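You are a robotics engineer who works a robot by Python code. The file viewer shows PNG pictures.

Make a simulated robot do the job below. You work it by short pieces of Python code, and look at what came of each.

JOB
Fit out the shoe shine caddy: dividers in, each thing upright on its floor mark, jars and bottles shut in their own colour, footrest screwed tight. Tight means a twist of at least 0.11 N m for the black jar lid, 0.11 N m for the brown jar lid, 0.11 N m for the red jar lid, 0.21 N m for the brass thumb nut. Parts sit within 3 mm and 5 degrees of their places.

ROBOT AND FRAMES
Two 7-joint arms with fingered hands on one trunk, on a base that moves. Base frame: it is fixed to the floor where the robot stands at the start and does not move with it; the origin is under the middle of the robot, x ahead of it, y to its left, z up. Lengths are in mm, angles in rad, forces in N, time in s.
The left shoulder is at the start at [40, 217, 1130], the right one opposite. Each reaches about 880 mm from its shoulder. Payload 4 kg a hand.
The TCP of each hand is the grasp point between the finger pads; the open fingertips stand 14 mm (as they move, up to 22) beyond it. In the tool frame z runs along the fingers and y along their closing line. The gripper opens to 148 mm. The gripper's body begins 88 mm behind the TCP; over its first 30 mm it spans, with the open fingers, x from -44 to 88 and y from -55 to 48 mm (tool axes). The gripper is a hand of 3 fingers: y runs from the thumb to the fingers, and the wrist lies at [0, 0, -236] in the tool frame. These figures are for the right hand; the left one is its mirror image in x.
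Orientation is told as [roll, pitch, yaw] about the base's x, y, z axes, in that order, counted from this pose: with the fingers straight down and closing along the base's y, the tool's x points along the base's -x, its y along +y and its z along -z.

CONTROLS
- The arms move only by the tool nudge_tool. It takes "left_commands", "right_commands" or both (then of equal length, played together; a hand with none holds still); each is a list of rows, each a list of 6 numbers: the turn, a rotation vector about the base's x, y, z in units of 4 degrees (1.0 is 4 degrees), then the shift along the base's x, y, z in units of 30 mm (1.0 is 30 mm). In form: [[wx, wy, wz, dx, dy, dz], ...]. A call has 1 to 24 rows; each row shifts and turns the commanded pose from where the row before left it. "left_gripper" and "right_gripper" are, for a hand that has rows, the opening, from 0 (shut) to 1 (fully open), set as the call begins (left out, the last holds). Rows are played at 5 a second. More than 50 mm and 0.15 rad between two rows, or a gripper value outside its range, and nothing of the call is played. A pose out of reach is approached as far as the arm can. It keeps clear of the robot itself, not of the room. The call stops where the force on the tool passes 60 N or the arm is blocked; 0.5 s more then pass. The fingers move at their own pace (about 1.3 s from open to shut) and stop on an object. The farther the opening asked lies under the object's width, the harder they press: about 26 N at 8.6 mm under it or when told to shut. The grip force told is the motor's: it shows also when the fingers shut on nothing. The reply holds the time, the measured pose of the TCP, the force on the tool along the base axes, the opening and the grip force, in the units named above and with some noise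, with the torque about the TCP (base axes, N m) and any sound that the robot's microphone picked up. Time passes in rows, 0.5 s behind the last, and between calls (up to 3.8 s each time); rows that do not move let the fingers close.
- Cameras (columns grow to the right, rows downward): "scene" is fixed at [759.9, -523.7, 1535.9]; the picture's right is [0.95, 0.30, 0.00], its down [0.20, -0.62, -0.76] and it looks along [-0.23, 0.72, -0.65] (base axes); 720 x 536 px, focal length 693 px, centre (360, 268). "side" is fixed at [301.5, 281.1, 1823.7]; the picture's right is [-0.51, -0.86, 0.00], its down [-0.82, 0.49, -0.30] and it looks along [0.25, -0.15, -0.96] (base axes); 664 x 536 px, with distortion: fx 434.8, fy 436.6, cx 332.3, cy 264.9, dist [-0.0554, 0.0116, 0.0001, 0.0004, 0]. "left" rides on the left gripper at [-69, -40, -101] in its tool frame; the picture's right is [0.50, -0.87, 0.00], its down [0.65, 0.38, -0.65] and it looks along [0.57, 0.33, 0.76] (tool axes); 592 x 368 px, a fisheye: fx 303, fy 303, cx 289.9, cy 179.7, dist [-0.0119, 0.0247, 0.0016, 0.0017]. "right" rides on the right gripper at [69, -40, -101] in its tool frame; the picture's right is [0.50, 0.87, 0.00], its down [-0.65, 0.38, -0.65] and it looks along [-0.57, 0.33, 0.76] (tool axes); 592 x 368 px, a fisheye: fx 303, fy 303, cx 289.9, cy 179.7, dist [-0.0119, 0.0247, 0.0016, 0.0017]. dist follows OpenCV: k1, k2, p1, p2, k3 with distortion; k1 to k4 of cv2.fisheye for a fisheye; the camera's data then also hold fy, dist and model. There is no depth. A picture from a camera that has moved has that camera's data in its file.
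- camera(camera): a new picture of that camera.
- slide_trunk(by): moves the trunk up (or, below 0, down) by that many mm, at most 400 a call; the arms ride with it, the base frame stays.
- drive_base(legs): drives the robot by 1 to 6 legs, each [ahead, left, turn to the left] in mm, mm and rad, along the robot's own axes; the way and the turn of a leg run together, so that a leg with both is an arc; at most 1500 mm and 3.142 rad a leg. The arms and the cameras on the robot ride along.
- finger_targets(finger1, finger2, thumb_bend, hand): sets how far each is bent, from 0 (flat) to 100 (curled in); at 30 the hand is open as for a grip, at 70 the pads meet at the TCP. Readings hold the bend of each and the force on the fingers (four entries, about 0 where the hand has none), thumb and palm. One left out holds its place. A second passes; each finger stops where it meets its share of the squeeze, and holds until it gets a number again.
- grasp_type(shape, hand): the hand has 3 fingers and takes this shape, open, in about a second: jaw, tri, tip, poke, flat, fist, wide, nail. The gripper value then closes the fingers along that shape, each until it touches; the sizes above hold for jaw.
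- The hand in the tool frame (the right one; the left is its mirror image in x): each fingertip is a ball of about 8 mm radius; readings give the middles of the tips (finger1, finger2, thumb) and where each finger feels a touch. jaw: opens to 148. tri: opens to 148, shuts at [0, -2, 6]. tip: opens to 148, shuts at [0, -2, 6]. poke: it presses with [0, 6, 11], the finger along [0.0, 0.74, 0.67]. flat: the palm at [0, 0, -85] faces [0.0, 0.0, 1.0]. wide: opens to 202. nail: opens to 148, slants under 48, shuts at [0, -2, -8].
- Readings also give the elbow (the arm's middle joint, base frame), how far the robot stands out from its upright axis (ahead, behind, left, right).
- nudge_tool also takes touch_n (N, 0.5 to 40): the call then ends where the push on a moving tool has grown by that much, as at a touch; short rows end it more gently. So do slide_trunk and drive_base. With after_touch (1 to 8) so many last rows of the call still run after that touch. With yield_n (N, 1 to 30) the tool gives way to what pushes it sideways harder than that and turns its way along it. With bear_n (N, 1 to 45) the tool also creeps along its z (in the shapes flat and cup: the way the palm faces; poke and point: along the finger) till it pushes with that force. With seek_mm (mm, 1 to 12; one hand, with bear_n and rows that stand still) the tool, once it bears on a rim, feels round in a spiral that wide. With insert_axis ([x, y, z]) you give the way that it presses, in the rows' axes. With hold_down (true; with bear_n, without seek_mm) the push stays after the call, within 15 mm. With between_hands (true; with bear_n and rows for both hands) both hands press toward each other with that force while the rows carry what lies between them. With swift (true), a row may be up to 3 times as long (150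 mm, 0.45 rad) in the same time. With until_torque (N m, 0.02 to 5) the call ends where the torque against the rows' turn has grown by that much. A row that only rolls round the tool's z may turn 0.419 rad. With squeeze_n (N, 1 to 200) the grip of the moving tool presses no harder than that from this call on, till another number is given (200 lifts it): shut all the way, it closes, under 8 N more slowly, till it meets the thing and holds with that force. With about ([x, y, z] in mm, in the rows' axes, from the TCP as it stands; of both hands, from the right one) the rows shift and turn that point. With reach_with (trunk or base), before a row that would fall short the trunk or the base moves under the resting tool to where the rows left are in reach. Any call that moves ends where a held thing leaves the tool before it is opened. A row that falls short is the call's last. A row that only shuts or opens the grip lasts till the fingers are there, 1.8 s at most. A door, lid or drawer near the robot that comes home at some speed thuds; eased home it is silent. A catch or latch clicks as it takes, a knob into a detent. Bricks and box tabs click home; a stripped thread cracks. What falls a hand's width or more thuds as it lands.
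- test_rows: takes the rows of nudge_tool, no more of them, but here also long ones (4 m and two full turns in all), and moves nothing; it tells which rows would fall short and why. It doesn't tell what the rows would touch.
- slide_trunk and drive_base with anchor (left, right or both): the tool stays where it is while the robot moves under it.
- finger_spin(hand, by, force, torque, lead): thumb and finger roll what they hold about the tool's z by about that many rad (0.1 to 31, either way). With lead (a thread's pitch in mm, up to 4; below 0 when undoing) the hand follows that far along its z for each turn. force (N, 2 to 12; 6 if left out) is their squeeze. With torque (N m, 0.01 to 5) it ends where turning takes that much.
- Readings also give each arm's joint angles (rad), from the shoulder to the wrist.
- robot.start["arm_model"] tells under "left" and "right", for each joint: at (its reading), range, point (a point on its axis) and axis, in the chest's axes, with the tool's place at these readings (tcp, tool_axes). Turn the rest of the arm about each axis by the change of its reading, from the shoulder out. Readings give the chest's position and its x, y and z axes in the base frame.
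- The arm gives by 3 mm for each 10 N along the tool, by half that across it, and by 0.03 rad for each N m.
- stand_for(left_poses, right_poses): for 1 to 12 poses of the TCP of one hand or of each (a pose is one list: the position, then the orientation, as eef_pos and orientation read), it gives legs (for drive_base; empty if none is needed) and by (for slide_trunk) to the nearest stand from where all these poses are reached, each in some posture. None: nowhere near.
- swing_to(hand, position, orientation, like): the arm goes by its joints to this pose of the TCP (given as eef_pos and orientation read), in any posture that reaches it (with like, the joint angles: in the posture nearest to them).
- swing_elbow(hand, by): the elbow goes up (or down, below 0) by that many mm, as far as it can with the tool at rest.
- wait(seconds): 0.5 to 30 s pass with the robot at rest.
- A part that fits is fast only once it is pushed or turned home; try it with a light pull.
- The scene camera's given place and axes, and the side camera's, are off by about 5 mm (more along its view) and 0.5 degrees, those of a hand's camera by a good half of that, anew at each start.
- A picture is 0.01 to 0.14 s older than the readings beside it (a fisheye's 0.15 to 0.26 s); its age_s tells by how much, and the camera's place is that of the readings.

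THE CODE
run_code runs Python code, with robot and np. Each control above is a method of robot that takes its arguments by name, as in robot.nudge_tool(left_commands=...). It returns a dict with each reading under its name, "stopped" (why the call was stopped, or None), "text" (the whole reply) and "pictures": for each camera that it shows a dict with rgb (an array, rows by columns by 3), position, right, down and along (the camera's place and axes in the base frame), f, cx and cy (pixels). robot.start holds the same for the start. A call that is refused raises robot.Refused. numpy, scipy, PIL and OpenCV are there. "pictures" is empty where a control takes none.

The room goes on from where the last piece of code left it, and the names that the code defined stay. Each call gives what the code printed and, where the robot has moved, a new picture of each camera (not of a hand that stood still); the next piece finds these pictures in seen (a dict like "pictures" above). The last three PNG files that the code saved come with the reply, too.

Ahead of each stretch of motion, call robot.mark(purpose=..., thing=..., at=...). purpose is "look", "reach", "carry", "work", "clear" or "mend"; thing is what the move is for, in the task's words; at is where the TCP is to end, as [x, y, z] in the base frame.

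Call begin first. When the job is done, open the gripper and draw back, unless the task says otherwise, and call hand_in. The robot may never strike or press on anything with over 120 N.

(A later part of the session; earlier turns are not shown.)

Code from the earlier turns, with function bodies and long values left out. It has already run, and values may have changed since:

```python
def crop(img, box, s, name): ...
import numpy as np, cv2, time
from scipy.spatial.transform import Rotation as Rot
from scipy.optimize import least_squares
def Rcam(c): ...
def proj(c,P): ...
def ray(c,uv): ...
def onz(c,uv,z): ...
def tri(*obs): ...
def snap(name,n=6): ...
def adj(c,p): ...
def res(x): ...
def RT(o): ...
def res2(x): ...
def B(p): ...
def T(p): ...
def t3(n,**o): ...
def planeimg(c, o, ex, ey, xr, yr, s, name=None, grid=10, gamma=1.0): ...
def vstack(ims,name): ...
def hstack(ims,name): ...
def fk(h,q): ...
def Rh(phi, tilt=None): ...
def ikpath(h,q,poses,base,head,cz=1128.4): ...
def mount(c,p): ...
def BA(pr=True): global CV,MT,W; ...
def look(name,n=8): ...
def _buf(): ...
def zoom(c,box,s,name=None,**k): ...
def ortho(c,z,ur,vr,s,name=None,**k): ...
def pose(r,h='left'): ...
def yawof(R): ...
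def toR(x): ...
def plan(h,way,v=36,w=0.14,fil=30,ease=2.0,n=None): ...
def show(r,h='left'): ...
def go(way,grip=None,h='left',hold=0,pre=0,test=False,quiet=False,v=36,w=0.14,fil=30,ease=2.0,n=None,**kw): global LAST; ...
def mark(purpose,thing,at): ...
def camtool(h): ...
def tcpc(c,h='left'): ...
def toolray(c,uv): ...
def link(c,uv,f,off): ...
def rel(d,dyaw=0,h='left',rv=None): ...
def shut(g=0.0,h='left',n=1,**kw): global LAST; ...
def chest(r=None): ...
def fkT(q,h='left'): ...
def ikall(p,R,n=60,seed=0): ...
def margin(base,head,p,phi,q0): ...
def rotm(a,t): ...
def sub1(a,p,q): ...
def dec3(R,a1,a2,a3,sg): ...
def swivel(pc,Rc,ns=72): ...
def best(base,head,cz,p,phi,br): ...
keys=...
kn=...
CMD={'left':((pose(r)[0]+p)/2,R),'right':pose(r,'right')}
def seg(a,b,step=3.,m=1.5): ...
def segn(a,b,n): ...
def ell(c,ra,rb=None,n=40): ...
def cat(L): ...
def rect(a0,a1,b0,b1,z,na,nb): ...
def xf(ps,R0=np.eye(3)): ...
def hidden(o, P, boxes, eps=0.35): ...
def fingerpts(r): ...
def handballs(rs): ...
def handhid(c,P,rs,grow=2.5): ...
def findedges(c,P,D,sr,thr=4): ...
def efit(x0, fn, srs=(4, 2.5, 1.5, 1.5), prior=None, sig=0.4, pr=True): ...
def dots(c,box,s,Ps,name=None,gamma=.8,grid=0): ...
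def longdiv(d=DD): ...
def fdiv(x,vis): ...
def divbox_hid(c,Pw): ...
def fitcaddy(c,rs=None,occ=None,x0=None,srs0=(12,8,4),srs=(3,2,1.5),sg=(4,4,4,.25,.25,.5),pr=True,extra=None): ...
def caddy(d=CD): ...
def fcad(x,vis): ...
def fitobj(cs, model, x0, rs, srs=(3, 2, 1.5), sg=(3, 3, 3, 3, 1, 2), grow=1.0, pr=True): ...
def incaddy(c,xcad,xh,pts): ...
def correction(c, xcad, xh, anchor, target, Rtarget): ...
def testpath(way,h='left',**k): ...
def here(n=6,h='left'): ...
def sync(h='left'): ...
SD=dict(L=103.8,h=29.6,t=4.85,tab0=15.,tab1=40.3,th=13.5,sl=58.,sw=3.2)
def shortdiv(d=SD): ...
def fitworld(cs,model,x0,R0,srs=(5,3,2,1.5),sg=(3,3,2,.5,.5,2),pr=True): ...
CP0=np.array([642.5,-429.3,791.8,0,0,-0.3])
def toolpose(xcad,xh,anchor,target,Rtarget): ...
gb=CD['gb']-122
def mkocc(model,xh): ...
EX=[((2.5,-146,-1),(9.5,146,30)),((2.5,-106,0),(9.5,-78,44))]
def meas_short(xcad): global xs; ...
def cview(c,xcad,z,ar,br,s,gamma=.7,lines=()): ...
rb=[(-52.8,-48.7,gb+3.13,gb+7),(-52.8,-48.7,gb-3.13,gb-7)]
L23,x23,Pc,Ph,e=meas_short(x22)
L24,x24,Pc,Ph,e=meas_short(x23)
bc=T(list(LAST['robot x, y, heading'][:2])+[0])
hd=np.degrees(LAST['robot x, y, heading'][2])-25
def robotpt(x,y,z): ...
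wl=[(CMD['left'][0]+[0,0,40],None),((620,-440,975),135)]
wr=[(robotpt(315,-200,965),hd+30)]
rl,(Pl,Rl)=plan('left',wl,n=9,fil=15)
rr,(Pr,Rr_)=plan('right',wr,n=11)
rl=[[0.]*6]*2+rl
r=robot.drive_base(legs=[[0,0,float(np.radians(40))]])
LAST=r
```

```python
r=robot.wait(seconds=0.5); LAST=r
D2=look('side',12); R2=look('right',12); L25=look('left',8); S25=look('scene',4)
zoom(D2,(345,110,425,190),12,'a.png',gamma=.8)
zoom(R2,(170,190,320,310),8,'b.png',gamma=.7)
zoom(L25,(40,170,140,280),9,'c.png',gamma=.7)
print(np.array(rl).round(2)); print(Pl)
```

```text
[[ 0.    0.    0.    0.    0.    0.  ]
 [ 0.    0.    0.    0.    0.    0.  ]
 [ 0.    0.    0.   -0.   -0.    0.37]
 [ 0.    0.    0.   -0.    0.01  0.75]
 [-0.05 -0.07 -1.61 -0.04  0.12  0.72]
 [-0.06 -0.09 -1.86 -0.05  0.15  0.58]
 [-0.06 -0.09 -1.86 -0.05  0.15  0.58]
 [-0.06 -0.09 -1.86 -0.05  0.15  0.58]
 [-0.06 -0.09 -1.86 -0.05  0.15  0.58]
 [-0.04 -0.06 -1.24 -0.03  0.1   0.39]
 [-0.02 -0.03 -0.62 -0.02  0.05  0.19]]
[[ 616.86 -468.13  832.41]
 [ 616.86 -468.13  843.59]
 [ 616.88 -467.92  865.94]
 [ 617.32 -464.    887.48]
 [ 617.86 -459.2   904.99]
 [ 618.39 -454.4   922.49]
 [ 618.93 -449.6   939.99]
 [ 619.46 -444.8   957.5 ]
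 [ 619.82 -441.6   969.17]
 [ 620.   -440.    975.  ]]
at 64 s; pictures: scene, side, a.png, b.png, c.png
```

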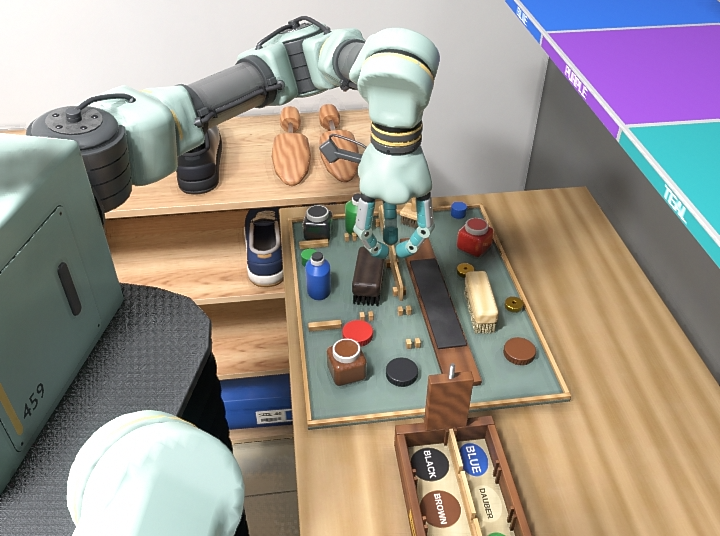

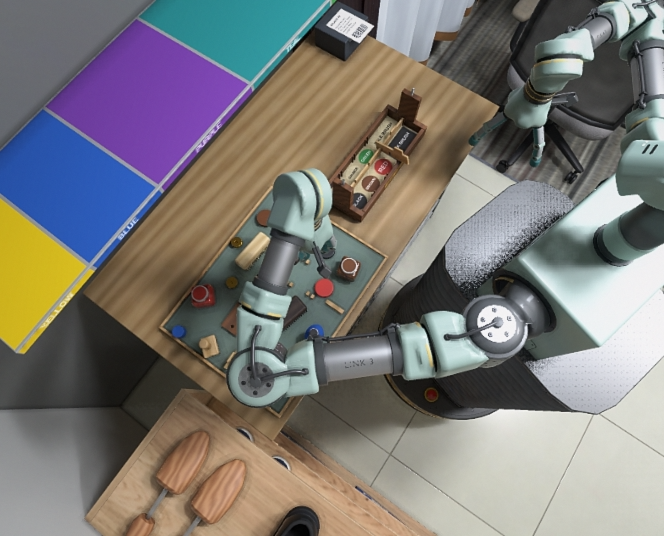

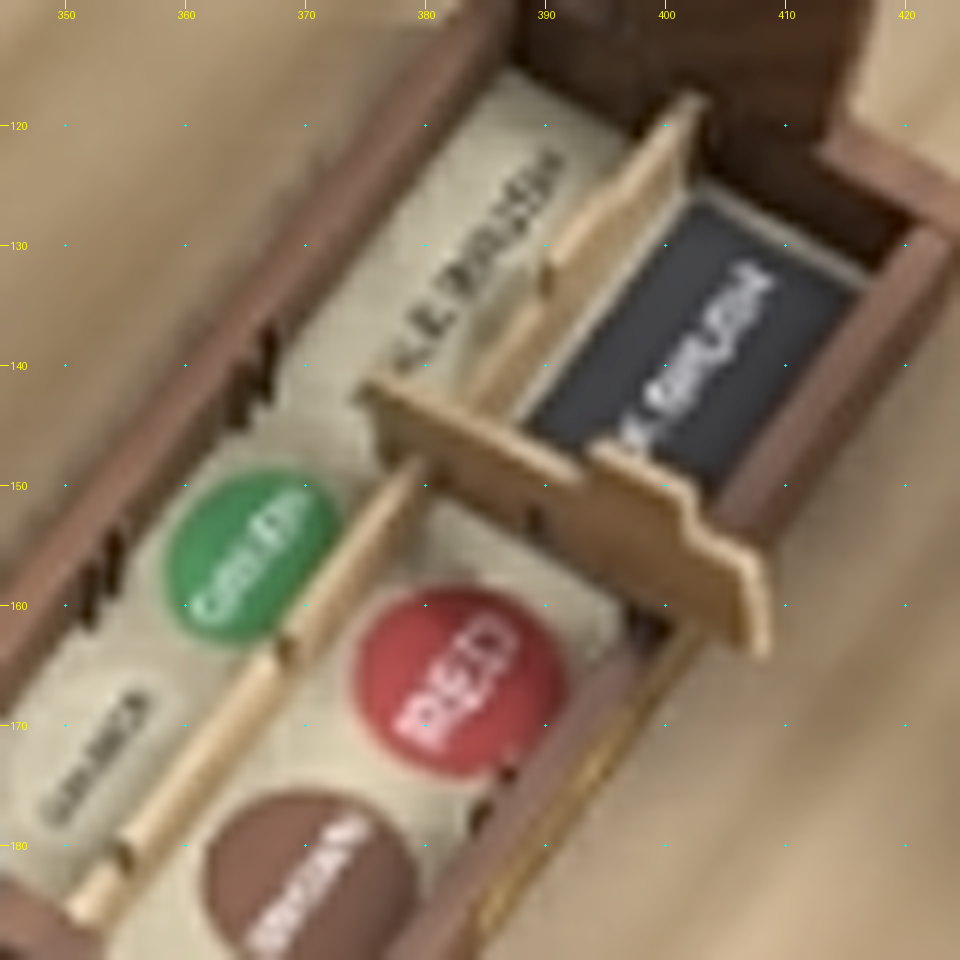

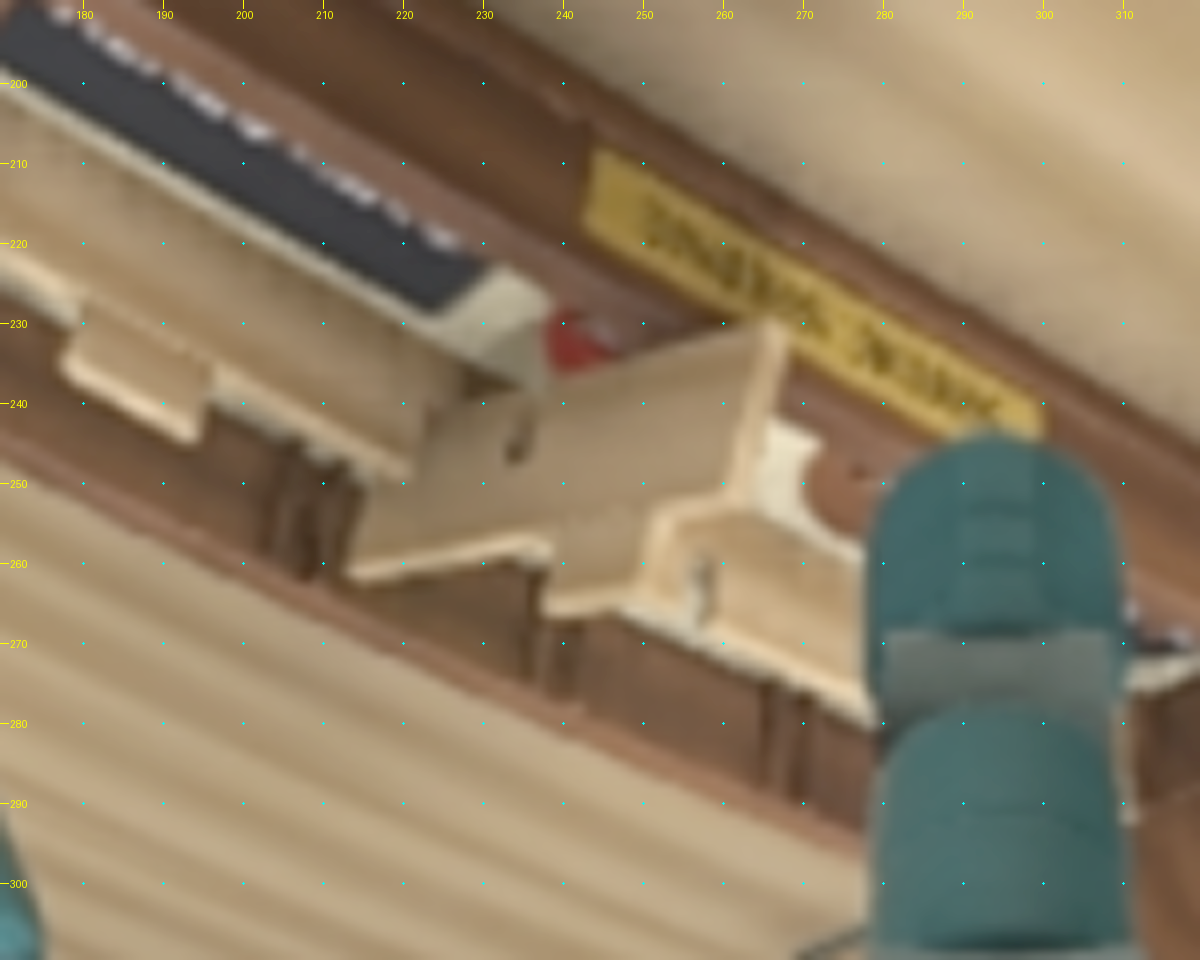

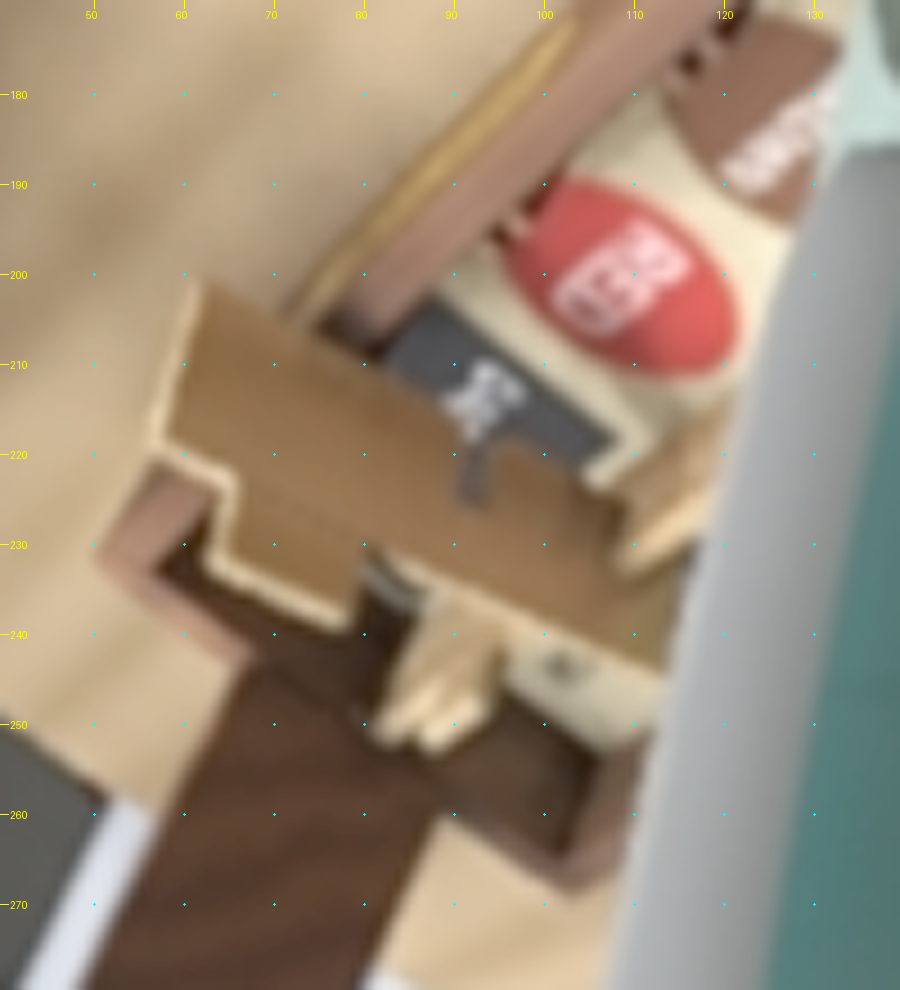

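```python
xR,_=fitcaddy(R2,None,None,srs0=(6,3),extra=EX); xD,_=fitcaddy(D2,None,None,srs0=(3,2),extra=EX); xL,_=fitcaddy(L25,14,None,srs0=(6,3),extra=EX)
def tocad(c,xcad):
    # the camera moved so that the caddy stands at CP0
    o,Rd=xf(xcad); o0,R0_=xf(CP0); Q=R0_@Rd.T; c=dict(c); c.pop('_f',None)
    c['position']=B(o0+Q@(T(c['position'])-o))
    for k in ['right','down','along']: c[k]=B(Q@T(c[k]))
    return c
Rq,Dq,Lq=tocad(R2,xR),tocad(D2,xD),tocad(L25,xL)
for nm,a,b,c_ in [('front top',(261.5,251),(407.3,156),(57,219)),('front bottom',(266,230),(408.2,164),(61.7,201)),('back top',(213.5,261),(375,141.5),None),('tab front top',(249.5,265),(402.3,150.3),(63.2,232.5)),('tab back top',(238,265.5),(394.2,146.8),(77.7,239))]:
    p,e=tri(*([(Rq,a),(Dq,b)]+([(Lq,c_)] if c_ else []))); print(nm,T(p),e)
```

```text
edges [341] median px 0.28
caddy [ 641.66 -428.36  793.43   -0.03   -0.32   -0.72] sd [0.55 0.33 0.45 0.12 0.09 0.14]
edges [538] median px 0.18
caddy [ 642.19 -430.95  790.54   -0.05    0.05   -0.36] sd [0.28 0.62 1.06 0.1  0.12 0.05]
edges [186] median px 0.33
caddy [ 640.63 -429.22  790.68    0.22   -0.22   -0.17] sd [0.25 0.93 0.61 0.11 0.18 0.06]
front top [ 568.36 -454.97  859.33] [0.8, 0.8, 0.7]
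front bottom [ 560.34 -454.87  831.01] [0.7, 0.9, 0.2]
back top [ 666.99 -463.75  831.11] [1.7, 1.7]
tab front top [ 586.27 -456.13  870.29] [1.2, 1.3, 0.7]
tab back top [ 609.52 -458.26  862.59] [0.3, 0.9, 0.7]
at 64 s; pictures: none, as the robot has not moved
```

```python
Rt_=Rot.from_euler('z',-5,degrees=True).as_matrix()@Rot.from_euler('y',15.9,degrees=True).as_matrix()@Rh(180)
tab=np.array([597.9,-457.5,866.4]); org=tab-Rt_@np.array([-30.3,0,-13.5])
xw,Ps=fitworld([(Rq,None),(Dq,None),(Lq,14)],shortdiv(),list(org)+[0,0,0],Rt_,srs=(3,2,1.5),sg=(3,3,3,3,3,3))
o,Rd=xf(xw,Rt_); tab=o+Rd@np.array([-30.3,0,-13.5]); print(tab,Rd)
Rg=Rd; pg=tab-Rg@np.array([0,-4,-1.5]); ph=pg-Rg[:,2]*28
way=[((610,-380,975),None),(ph-Rg[:,2]*40,Rg),(ph,Rg)]
go(way,test=True)
mark('mend','cross divider',ph)
go(way,grip=0.17,hold=3,fil=20)
L26,p,R=here(6)
xs2,Ph=fitobj([L26],shortdiv(),[30.3,-4,12+28,0,0,0],21,srs=(8,5,3,1.5),sg=(3,3,2,3,3,3))
dots(L26,(200,0,420,260),3.5,[Ph],'a.png');
```

```text
edges [126, 140, 84] median px 0.25
world [ 624.15 -459.72  844.68   -1.66   -0.62   -0.52] sd [0.14 0.12 0.11 0.35 0.17 0.16]
[ 598.6  -456.67  865.61] [[ 0.96 -0.1  -0.26]
 [-0.1  -0.99 -0.  ]
 [-0.26  0.03 -0.96]]
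14 rows every row is in reach
left fingertips at the last pose, as now bent (base frame): [[734.0, -174.0, 891.0], [756.0, -166.0, 884.0], [738.0, -150.0, 886.0]]
t 67.9 left uvz [ 607.26 -461.26  893.3 ] yaw 173.88 tilt [-15.14   0.01] F [ 0.21  0.68 -0.6 ] M [-0.    0.01  0.02] open 26.2 grip 0.0 STOP: None
   ff [0.0, 0.1, 0.0, 0.1, 0.0, 0.0] tips [[-17.6, 10.3, 5.2], [17.8, 10.7, 6.9], [0.1, -20.1, 6.1]] q [1.415, 0.117, -1.321, 1.274, -2.311, 2.218, 2.15] elbow [ 592. -189. 1083.]
    ["left joints allow a turn about the tool's z of: [5.236, -1.047]"]
cam tcp [ 607.82 -460.93  893.51] yaw 173.91 tilt [-15.14   0.07]
edges [83] median px 0.42
held [30.7  -4.3  47.4   1.09  5.78 -1.55] sd [0.33 0.18 0.69 0.21 0.44 0.13]
at 68 s; pictures: scene, left, side, a.png
```

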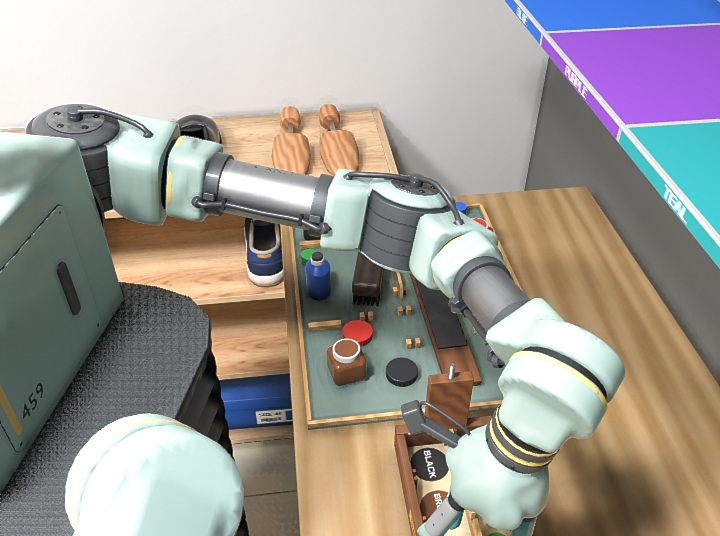

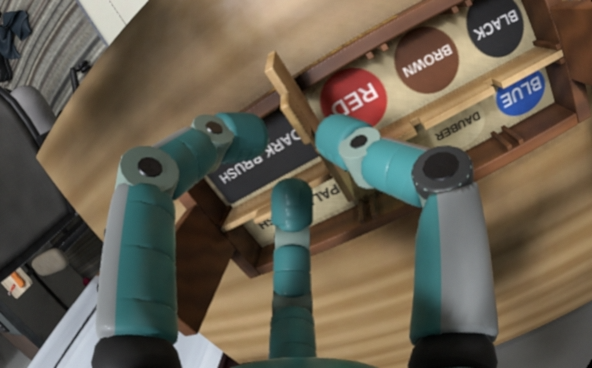

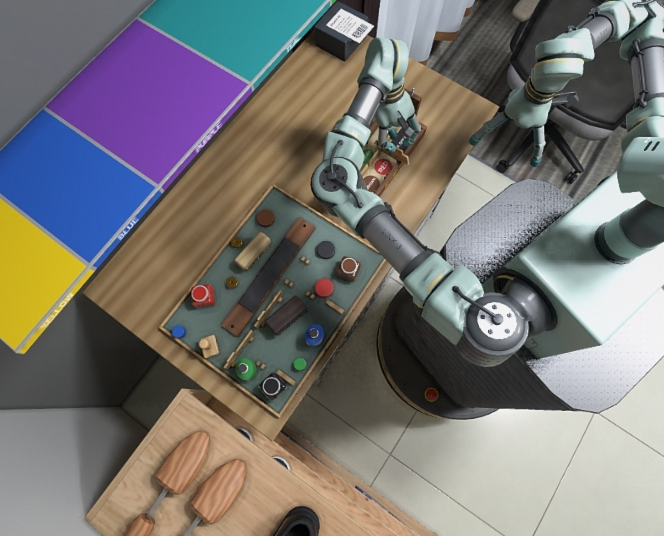

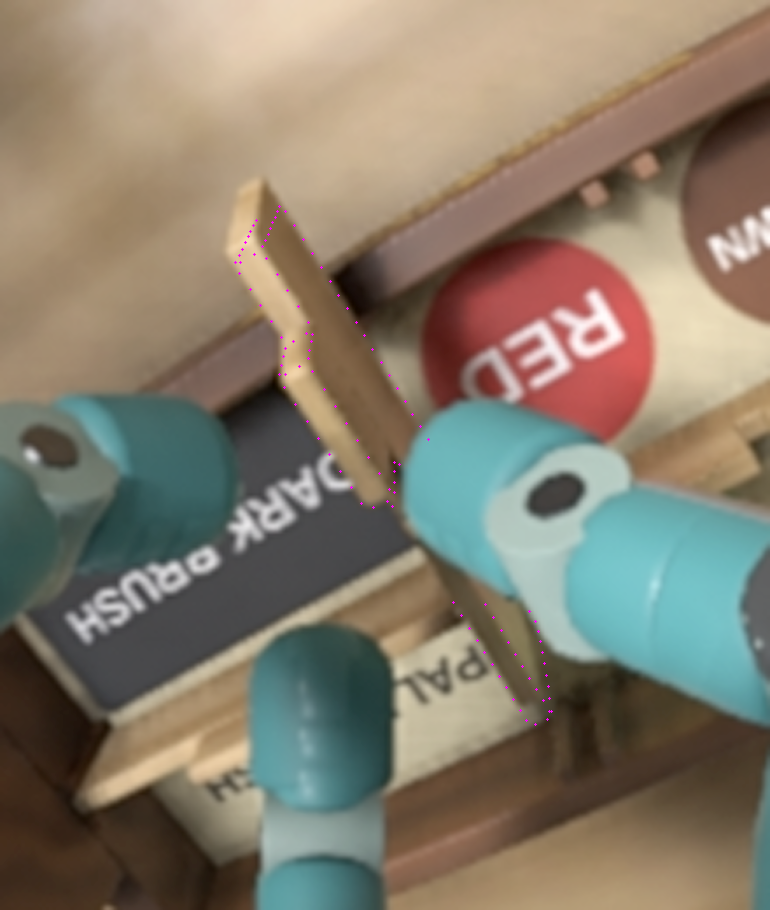

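```python
def pnp(c,pts,uvs,x0,sg=(5,5,3,3,2,4)):
    p,R=tcpc(c); x0=np.array(x0,float)
    def f(x):
        o,Rd=xf(x); return np.r_[(proj(c,B(p+(o+np.array(pts,float)@Rd.T)@R.T))-np.array(uvs)).ravel()/.6,(x-x0)/np.array(sg)]
    s=least_squares(f,x0); print('pnp',s.x,'res',np.abs(s.fun[:-6]).max()*.6); return s.x
xs2=pnp(L26,[(-58,0,0),(-58,0,29.6),(-43,0,-13.5),(-17.7,0,-13.5),(45.8,0,0)],[(268.2,72.2),(271.6,51.3),(283,106.7),(306.4,143.3),(351.3,202.4)],[30.3,-4,40,0,0,0])
xs2,Ph=fitobj([L26],shortdiv(),xs2,21,srs=(2,1.5),sg=(2,2,2,2,2,2))
dots(L26,(230,30,380,220),3.5,[Ph],'a.png');
o,Rd=xf(xs2); print('tab',o+Rd@np.array([-30.3,0,-13.5]))
```

```text
pnp [26.2  -4.79 43.59  1.37 -0.01  0.06] res 1.595961706303413
edges [102] median px 0.30
held [26.19 -4.93 45.05  0.17  0.16 -0.12] sd [0.22 0.14 0.52 0.21 0.27 0.09]
tab [-4.15 -4.83 31.63]
at 68 s; pictures: a.png
```

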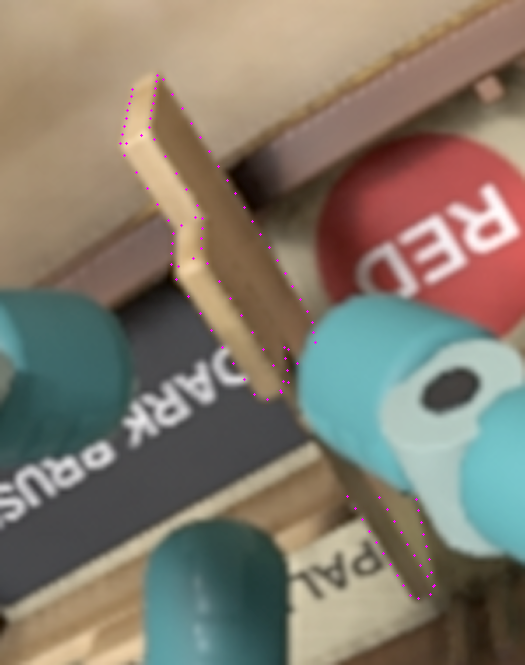

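```python
x26,_=fitcaddy(L26,21,mkocc(shortdiv(),xs2),srs0=(10,6,3),extra=EX)
p,R=tcpc(L26)
go([rel(R@np.array([-3.6,-0.7,32.6]))],v=12,ease=1,hold=1,quiet=True)
r=shut(0.0,n=2)
L27,p,R=here(4)
xs,Ph=fitobj([L27],shortdiv(),[30.0,-4.1,12.3,0,0,0],9,srs=(5,3,2,1.5),sg=(3,2,2,3,3,3))
dots(L27,(230,50,400,260),3.5,[Ph],'a.png');
```

```text
edges [359] median px 0.12
caddy [ 640.79 -427.37  792.41    0.16    0.04   -0.37] sd [0.05 0.04 0.09 0.04 0.07 0.02]
t 70.7 left uvz [ 593.22 -459.89  861.4 ] yaw 173.83 tilt [-15.14   0.02] F [ 1.13 -0.42  1.1 ] M [ 0.01  0.02 -0.02] open 6.8 grip 26.1 STOP: None
   ff [0.0, 0.0, 0.1, 0.1, 23.3, 0.1] tips [[-6.0, 4.0, 4.0], [3.7, 4.3, 5.7], [0.2, -11.2, 5.7]] q [1.346, 0.126, -1.323, 1.33, -2.337, 2.175, 2.208] elbow [ 592. -187. 1061.]
    ["left joints allow a turn about the tool's z of: [5.411, -1.047]", 'left_touch: [-, -, [0.3, -5.1, 5.2]]']
cam tcp [ 594.22 -460.94  862.16] yaw 173.85 tilt [-15.09   0.06]
edges [107] median px 0.24
held [29.99 -3.79  9.91 -1.11 -0.05  1.37] sd [0.24 0.13 0.39 0.19 0.26 0.09]
at 71 s; pictures: scene, left, side, a.png
```

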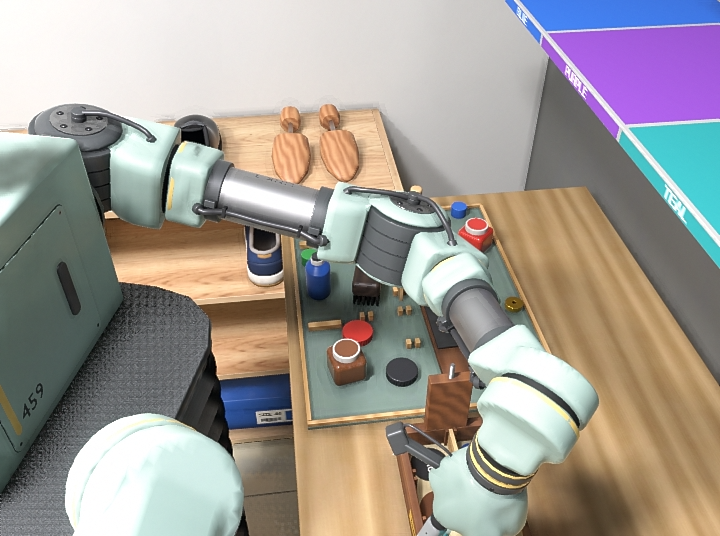

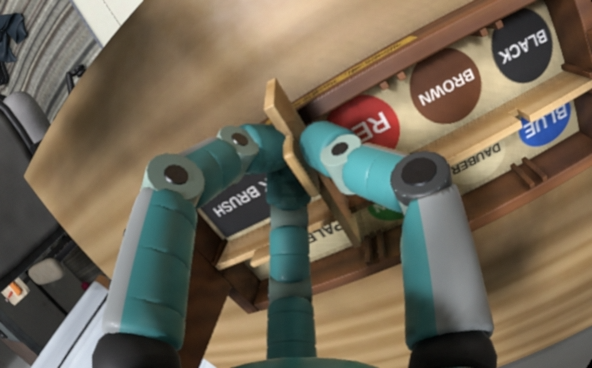

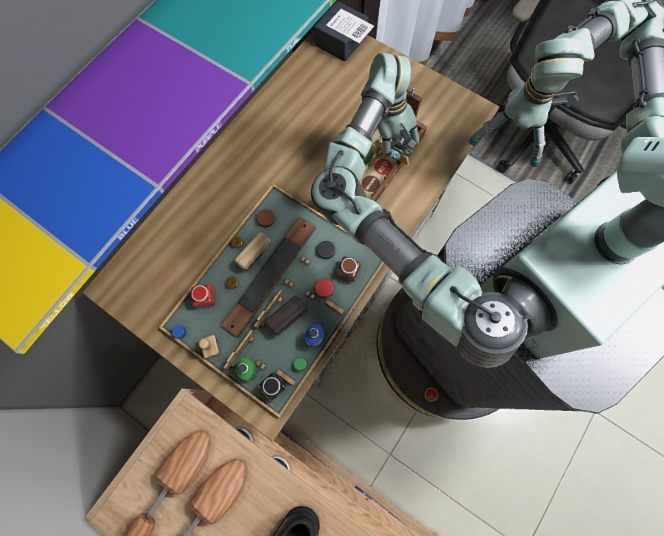

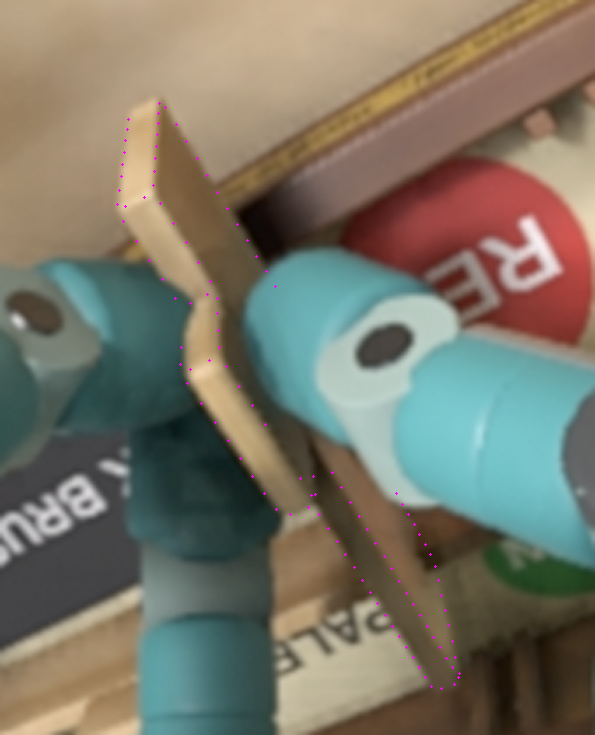

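```python
sync()
XC180=np.array([640.7,-428.6,792.4,0.15,-0.05,-0.38])
pn,Rn=toolpose(XC180,xs,(0,0,SD['h']),(7.0,gb+.1,31.5),Rh(180)); print(pn,yawof(Rn))
mark('mend','cross divider',pn)
p0,R0_=CMD['left']; Rm=Rot.from_matrix(np.array([R0_,R0_,Rn])).mean().as_matrix()
go([(p0+[3,-1,20],Rm),(pn+[0,0,16],Rn),(pn,Rn)],v=10,w=0.06,fil=3,ease=1,hold=3)
L28,x28,Pc,Ph,e=meas_short(XC180)
hstack([cview(L28,x28,29.3,(-62,-35),(-50,-20),16,lines=rb),dots(L28,(240,60,400,260),3,[Pc,Ph])],'a.png')
```

```text
[ 617.48 -468.11  863.17] -179.01450879845066
t 73.0 left uvz [ 617.53 -468.58  863.7 ] yaw -178.84 tilt [0.03 1.2 ] F [-0.37  0.62 -0.9 ] M [-0.01 -0.    0.03] open 6.8 grip 25.8 STOP: None
   ff [0.0, 0.0, 0.1, 0.0, 24.0, 0.1] tips [[-6.0, 4.0, 4.0], [3.7, 4.3, 5.7], [1.0, -10.5, 5.2]] q [1.384, 0.11, -1.382, 1.44, -2.525, 2.143, 2.45] elbow [ 592. -195. 1070.]
    ["left joints allow a turn about the tool's z of: [5.76, -0.698]", 'left_touch: [-, -, [0.3, -5.7, 4.8]]']
cam tcp [ 618.01 -470.14  863.99] yaw -178.85 tilt [-0.01  1.22]
held [30.13 -2.66  9.07 -0.85  0.1   1.92] caddy [ 640.9  -430.62  792.22    0.25    0.06   -0.35]
[[-50.58 -35.25  33.18]
 [  7.42 -35.68  33.33]
 [ 53.22 -36.02  33.44]
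 [  7.35 -35.74  62.93]] centre a 1.32 groove -34.88
at 73 s; pictures: scene, left, side, a.png
```

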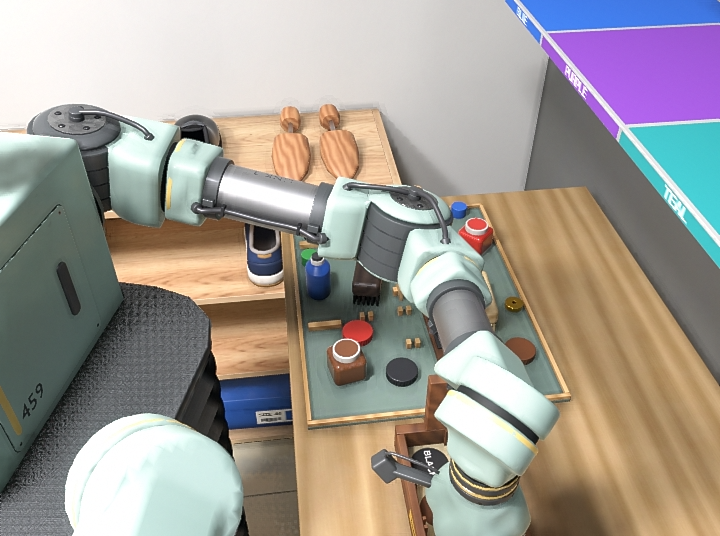

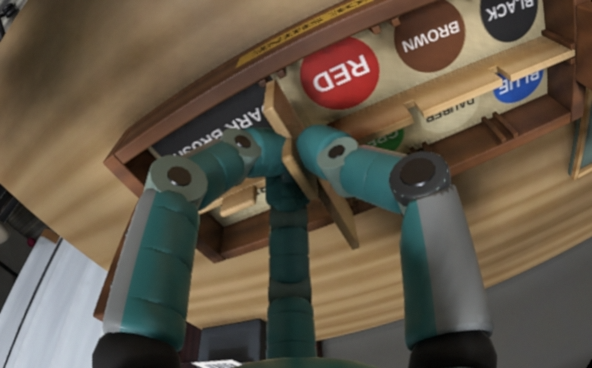

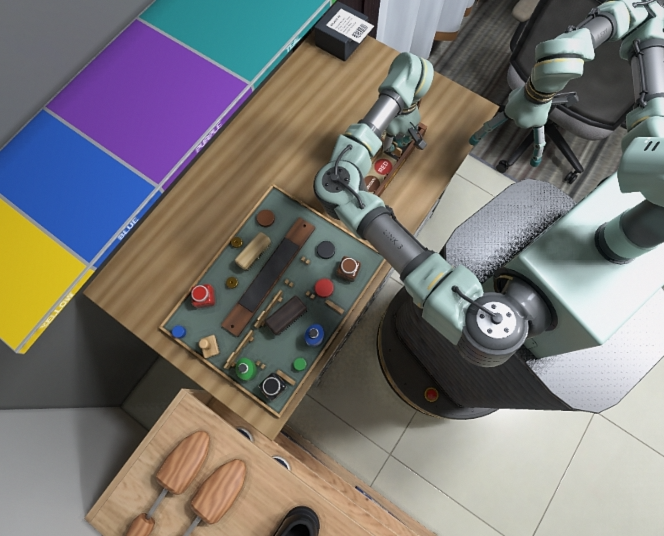

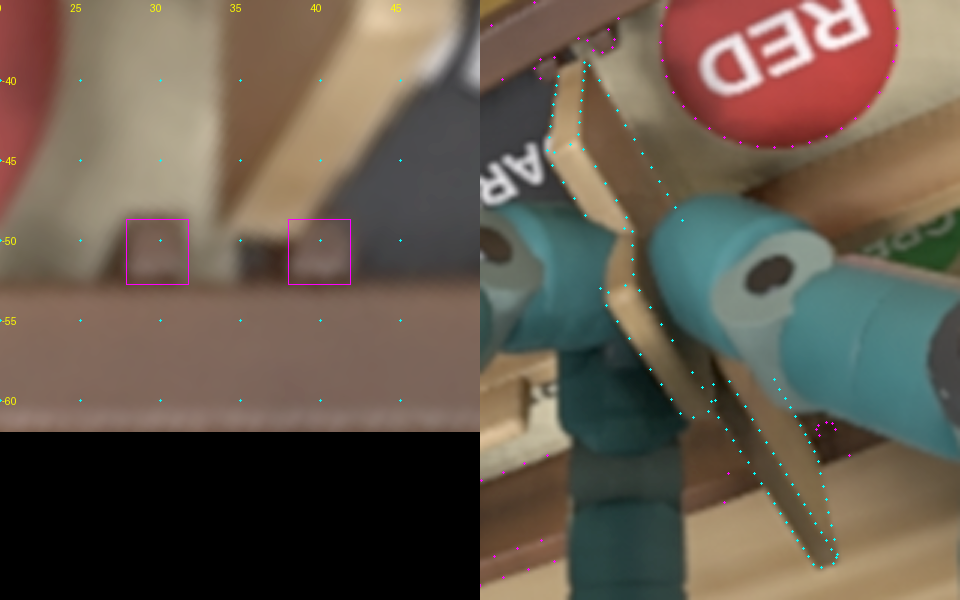

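```python
def short_fix(e,ztar):
    da=0.9-(e[0,0]+e[2,0])/2; yaw=np.degrees(np.arctan2(e[2,1]-e[0,1],e[2,0]-e[0,0])); pit=np.degrees(np.arctan2(e[2,2]-e[0,2],e[2,0]-e[0,0]))
    bg=e[0,1]+(e[2,1]-e[0,1])*28/103.8; rv=np.array([0,pit+0.3,0.08-yaw])
    d=np.array([da+42*np.radians(rv[1]),gb+0.05-bg,ztar-(e[0,2]*.73+e[2,2]*.27)]); print('fix',d,rv); return d,rv
d,rv=short_fix(e,29.8)
go([rel(d,rv=rv)],v=2,ease=0,hold=2,quiet=True)
L29,x29,Pc,Ph,e=meas_short(x28)
```

```text
fix [-0.09  0.62 -3.45] [0.   0.45 0.51]
cam tcp [ 618.61 -468.68  860.43] yaw -178.25 tilt [0.06 1.15]
held [30.1  -2.68  8.9  -0.93  0.19  1.92] caddy [ 641.5  -430.49  792.63    0.1    -0.11   -0.28]
[[-50.52 -34.32  29.3 ]
 [  7.48 -34.21  29.46]
 [ 53.28 -34.12  29.58]
 [  7.4  -34.27  59.06]] centre a 1.38 groove -34.88
at 74 s; pictures: scene, left, side
```

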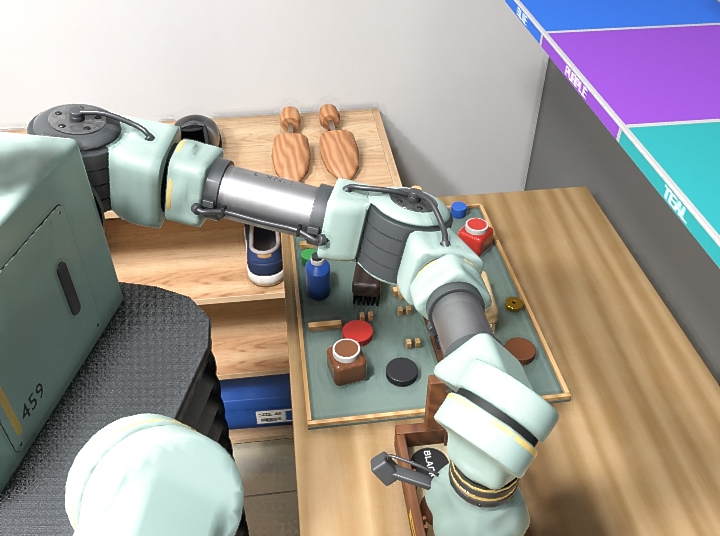

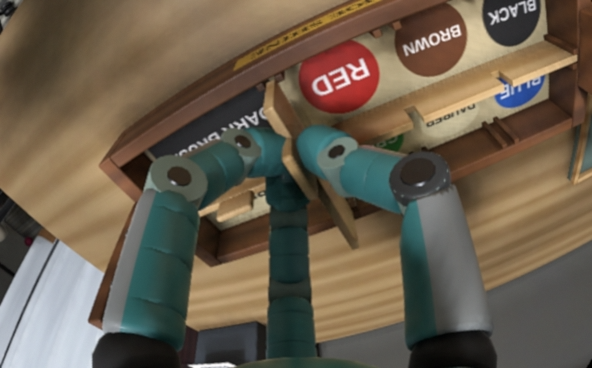

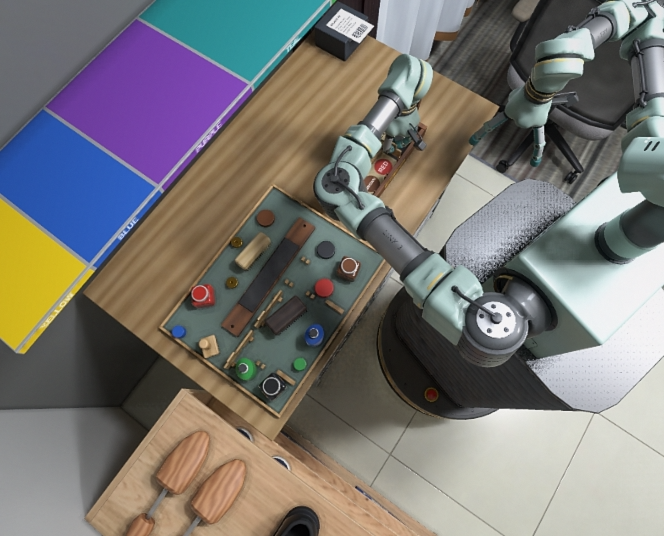

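```python
go([rel((-0.55,-0.5,-0.5)),rel((-0.55,-0.5,-7))],v=1.6,ease=0,fil=0,touch_n=3,hold=2)
L30,x30,Pc,Ph,e=meas_short(x29)
```

```text
t 75.3 left uvz [ 617.04 -468.68  857.1 ] yaw -178.38 tilt [-0.15  1.14] F [1.79 0.05 0.7 ] M [-0.    0.02 -0.02] open 6.8 grip 26.1 STOP: stopped in row 5 (left hand): the force on the tool changed by as much as was asked; the commanded pose now lies on the row's line, as far along as the tool got
   ff [0.0, 0.0, 0.0, 0.0, 24.3, 0.1] tips [[-6.0, 4.0, 4.0], [3.7, 4.3, 5.7], [1.0, -10.5, 5.2]] q [1.372, 0.11, -1.384, 1.436, -2.532, 2.135, 2.459] elbow [ 593. -194. 1066.]
    ["left joints allow a turn about the tool's z of: [5.76, -0.698]", "stopped in row 5 (left hand): the force on the tool changed by as much as was asked; the commanded pose now lies on the row's line, as far along as the tool got", 'left_touch: [-, -, [0.5, -6.4, 4.8]]']
cam tcp [ 616.67 -467.25  855.69] yaw -178.39 tilt [0.03 1.14]
held [30.11 -2.68  9.56 -0.8  -1.43  1.96] caddy [ 639.7  -428.61  790.74    0.13   -0.09   -0.38]
[[-51.43 -34.71  27.46]
 [  6.55 -34.66  25.96]
 [ 52.34 -34.62  24.77]
 [  7.32 -34.75  55.55]] centre a 0.45 groove -34.88
at 75 s; pictures: scene, side
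```

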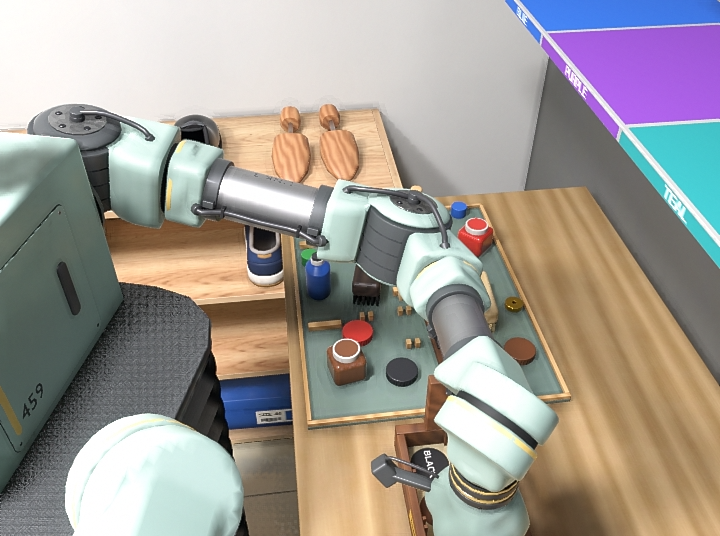

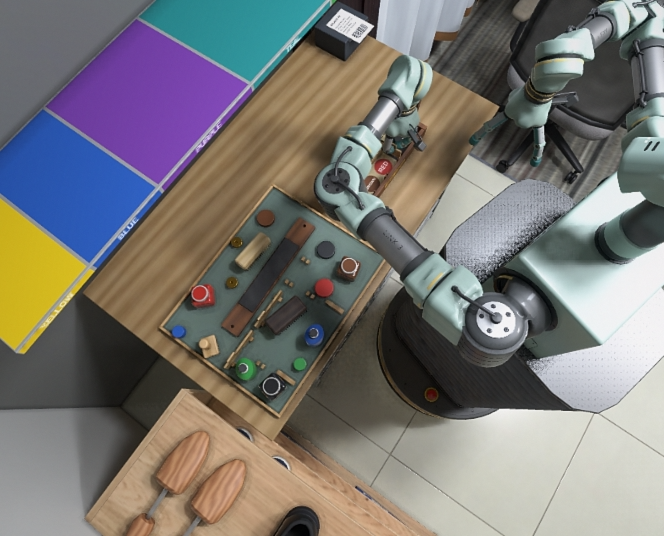

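```python
go([rel((0.7,0,1.2),rv=(0,-0.3,0))],v=1.6,ease=0,hold=1,quiet=True)
go([rel((0,0,-32))],v=3.0,ease=0,touch_n=4,hold=2)
r=robot.wait(seconds=0.5); LAST=r
L31,x31,Pc,Ph,e=meas_short(x30)
```

```text
t 77.1 left uvz [ 616.31 -466.69  856.9 ] yaw -178.38 tilt [-0.03  1.15] F [0.89 0.25 1.4 ] M [ 0.02 -0.01  0.02] open 6.9 grip 25.8 STOP: stopped in row 3 (left hand): the force on the tool changed by as much as was asked; the commanded pose now lies on the row's line, as far along as the tool got
   ff [0.1, 0.1, 0.0, 0.0, 24.5, 0.0] tips [[-6.0, 4.0, 4.0], [3.7, 4.3, 5.7], [1.0, -10.5, 5.2]] q [1.372, 0.11, -1.386, 1.44, -2.532, 2.135, 2.461] elbow [ 590. -193. 1068.]
    ["left joints allow a turn about the tool's z of: [5.76, -0.698]", "stopped in row 3 (left hand): the force on the tool changed by as much as was asked; the commanded pose now lies on the row's line, as far along as the tool got", 'left_touch: [-, -, [-0.5, -6.1, 5.3]]']
cam tcp [ 616.62 -467.11  855.67] yaw -178.39 tilt [0.08 1.13]
held [30.22 -2.58  9.84 -0.84 -1.59  1.9 ] caddy [ 639.7  -428.64  790.7     0.1    -0.08   -0.38]
[[-51.42 -34.73  27.3 ]
 [  6.56 -34.62  25.7 ]
 [ 52.34 -34.53  24.44]
 [  7.37 -34.7   55.29]] centre a 0.46 groove -34.88
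at 78 s; pictures: scene, side
```

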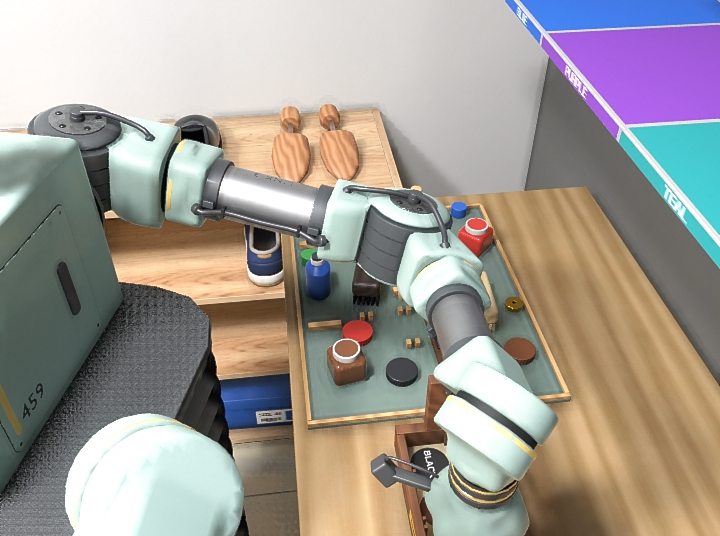

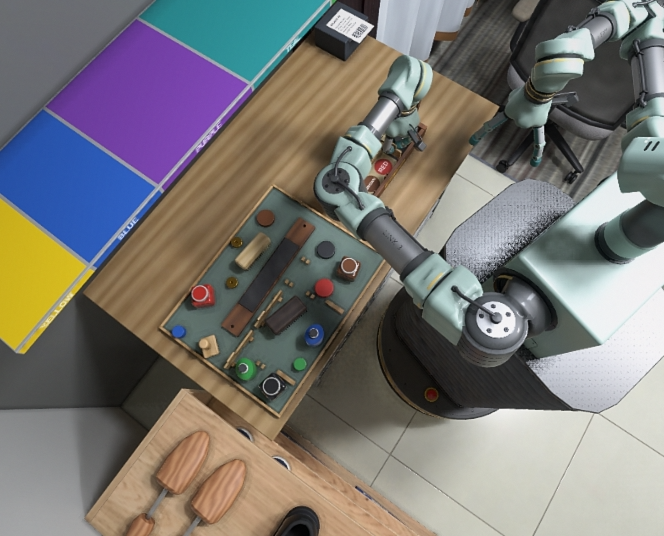

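```python
go([rel((1.1,0,2.0),rv=(0,-0.4,0))],v=1.6,ease=0,hold=2)
L32,x32,Pc,Ph,e=meas_short(x31)
```

```text
t 78.5 left uvz [ 618.15 -468.43  857.4 ] yaw -178.38 tilt [0.48 1.22] F [-0.5   0.12 -0.1 ] M [-0.02  0.03 -0.01] open 6.9 grip 25.8 STOP: None
   ff [0.0, 0.0, 0.0, 0.1, 24.2, 0.1] tips [[-6.0, 4.0, 4.0], [3.5, 4.8, 7.0], [1.0, -10.5, 5.2]] q [1.374, 0.112, -1.388, 1.445, -2.536, 2.135, 2.464] elbow [ 589. -192. 1068.]
    ["left joints allow a turn about the tool's z of: [5.76, -0.698]", 'left_touch: [-, -, [-0.1, -6.2, 5.2]]']
cam tcp [ 618.27 -468.47  857.96] yaw -178.30 tilt [0.53 1.07]
held [30.06 -2.45  9.97 -1.09 -1.95  2.18] caddy [ 640.81 -430.53  792.4     0.03   -0.14   -0.25]
[[-50.96 -34.18  27.91]
 [  7.02 -34.39  26.34]
 [ 52.8  -34.57  25.11]
 [  7.82 -34.35  55.93]] centre a 0.92 groove -34.88
at 79 s; pictures: scene, side
```

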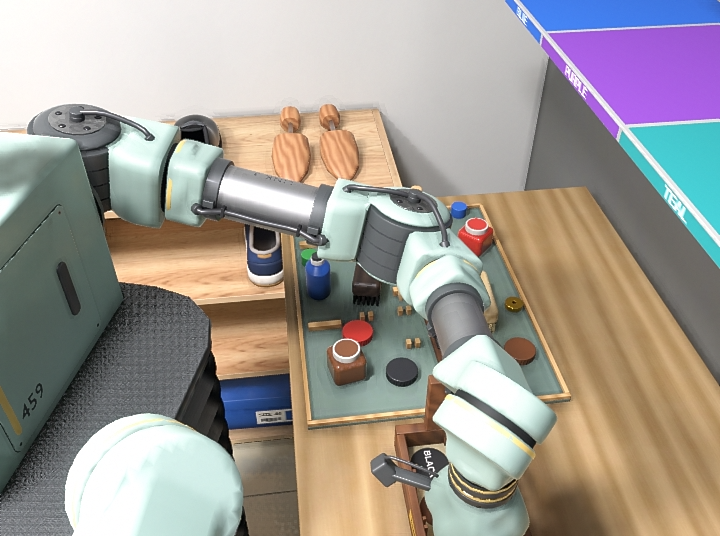

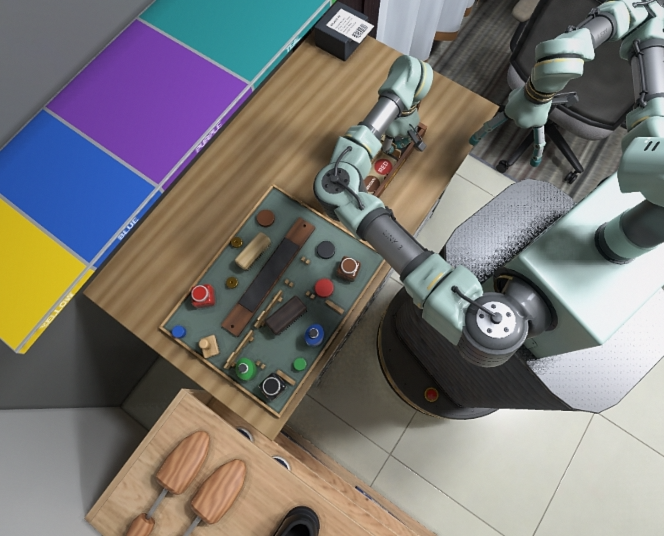

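```python
go([rel((0.1,-0.55,0.3),rv=(0,-0.8,0))],v=1.6,w=0.01,ease=0,hold=2,quiet=True)
L33,x33,Pc,Ph,e=meas_short(x32)
if e[0,0]>-51.0 and abs(e[0,1]-gb)<0.55:
    go([rel((0,0,-32))],v=3.0,ease=0,touch_n=4,hold=2)
    r=robot.wait(seconds=0.5); LAST=r
    L33,x33,Pc,Ph,e=meas_short(x33)
```

```text
cam tcp [ 619.59 -467.33  857.71] yaw -178.41 tilt [1.38 1.26]
held [30.1  -2.53  9.79 -0.87 -1.59  2.07] caddy [ 642.12 -428.93  791.47    0.21   -0.4    -0.39]
[[-49.97 -34.41  28.34]
 [  8.03 -34.47  27.72]
 [ 53.83 -34.53  27.23]
 [  8.34 -34.56  57.32]] centre a 1.93 groove -34.88
t 82.4 left uvz [ 617.43 -468.31  828.1 ] yaw -178.27 tilt [1.34 1.19] F [-2.11  0.43  1.  ] M [ 0.06 -0.03  0.02] open 6.9 grip 26.4 STOP: stopped in row 13 (left hand): the force on the tool changed by as much as was asked; the commanded pose now lies on the row's line, as far along as the tool got
   ff [0.0, 0.0, 0.1, 0.1, 24.7, 0.1] tips [[-6.0, 4.0, 4.0], [4.2, 4.4, 4.6], [1.0, -10.5, 5.2]] q [1.323, 0.106, -1.407, 1.436, -2.571, 2.086, 2.487] elbow [ 589. -193. 1048.]
    ["left joints allow a turn about the tool's z of: [5.76, -0.698]", "stopped in row 13 (left hand): the force on the tool changed by as much as was asked; the commanded pose now lies on the row's line, as far along as the tool got", 'left_touch: [-, -, [-0.1, -6.0, 5.2]]']
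cam tcp [ 618.61 -470.1   828.58] yaw -178.41 tilt [1.37 1.13]
held [30.19 -2.44  9.5  -0.95 -1.04  2.15] caddy [ 641.1  -430.95  791.86    0.08    0.06   -0.43]
[[-49.72 -35.42  -1.92]
 [  8.28 -35.54  -1.52]
 [ 54.08 -35.63  -1.21]
 [  8.08 -35.59  28.08]] centre a 2.18 groove -34.88
at 83 s; pictures: scene, left, side
```

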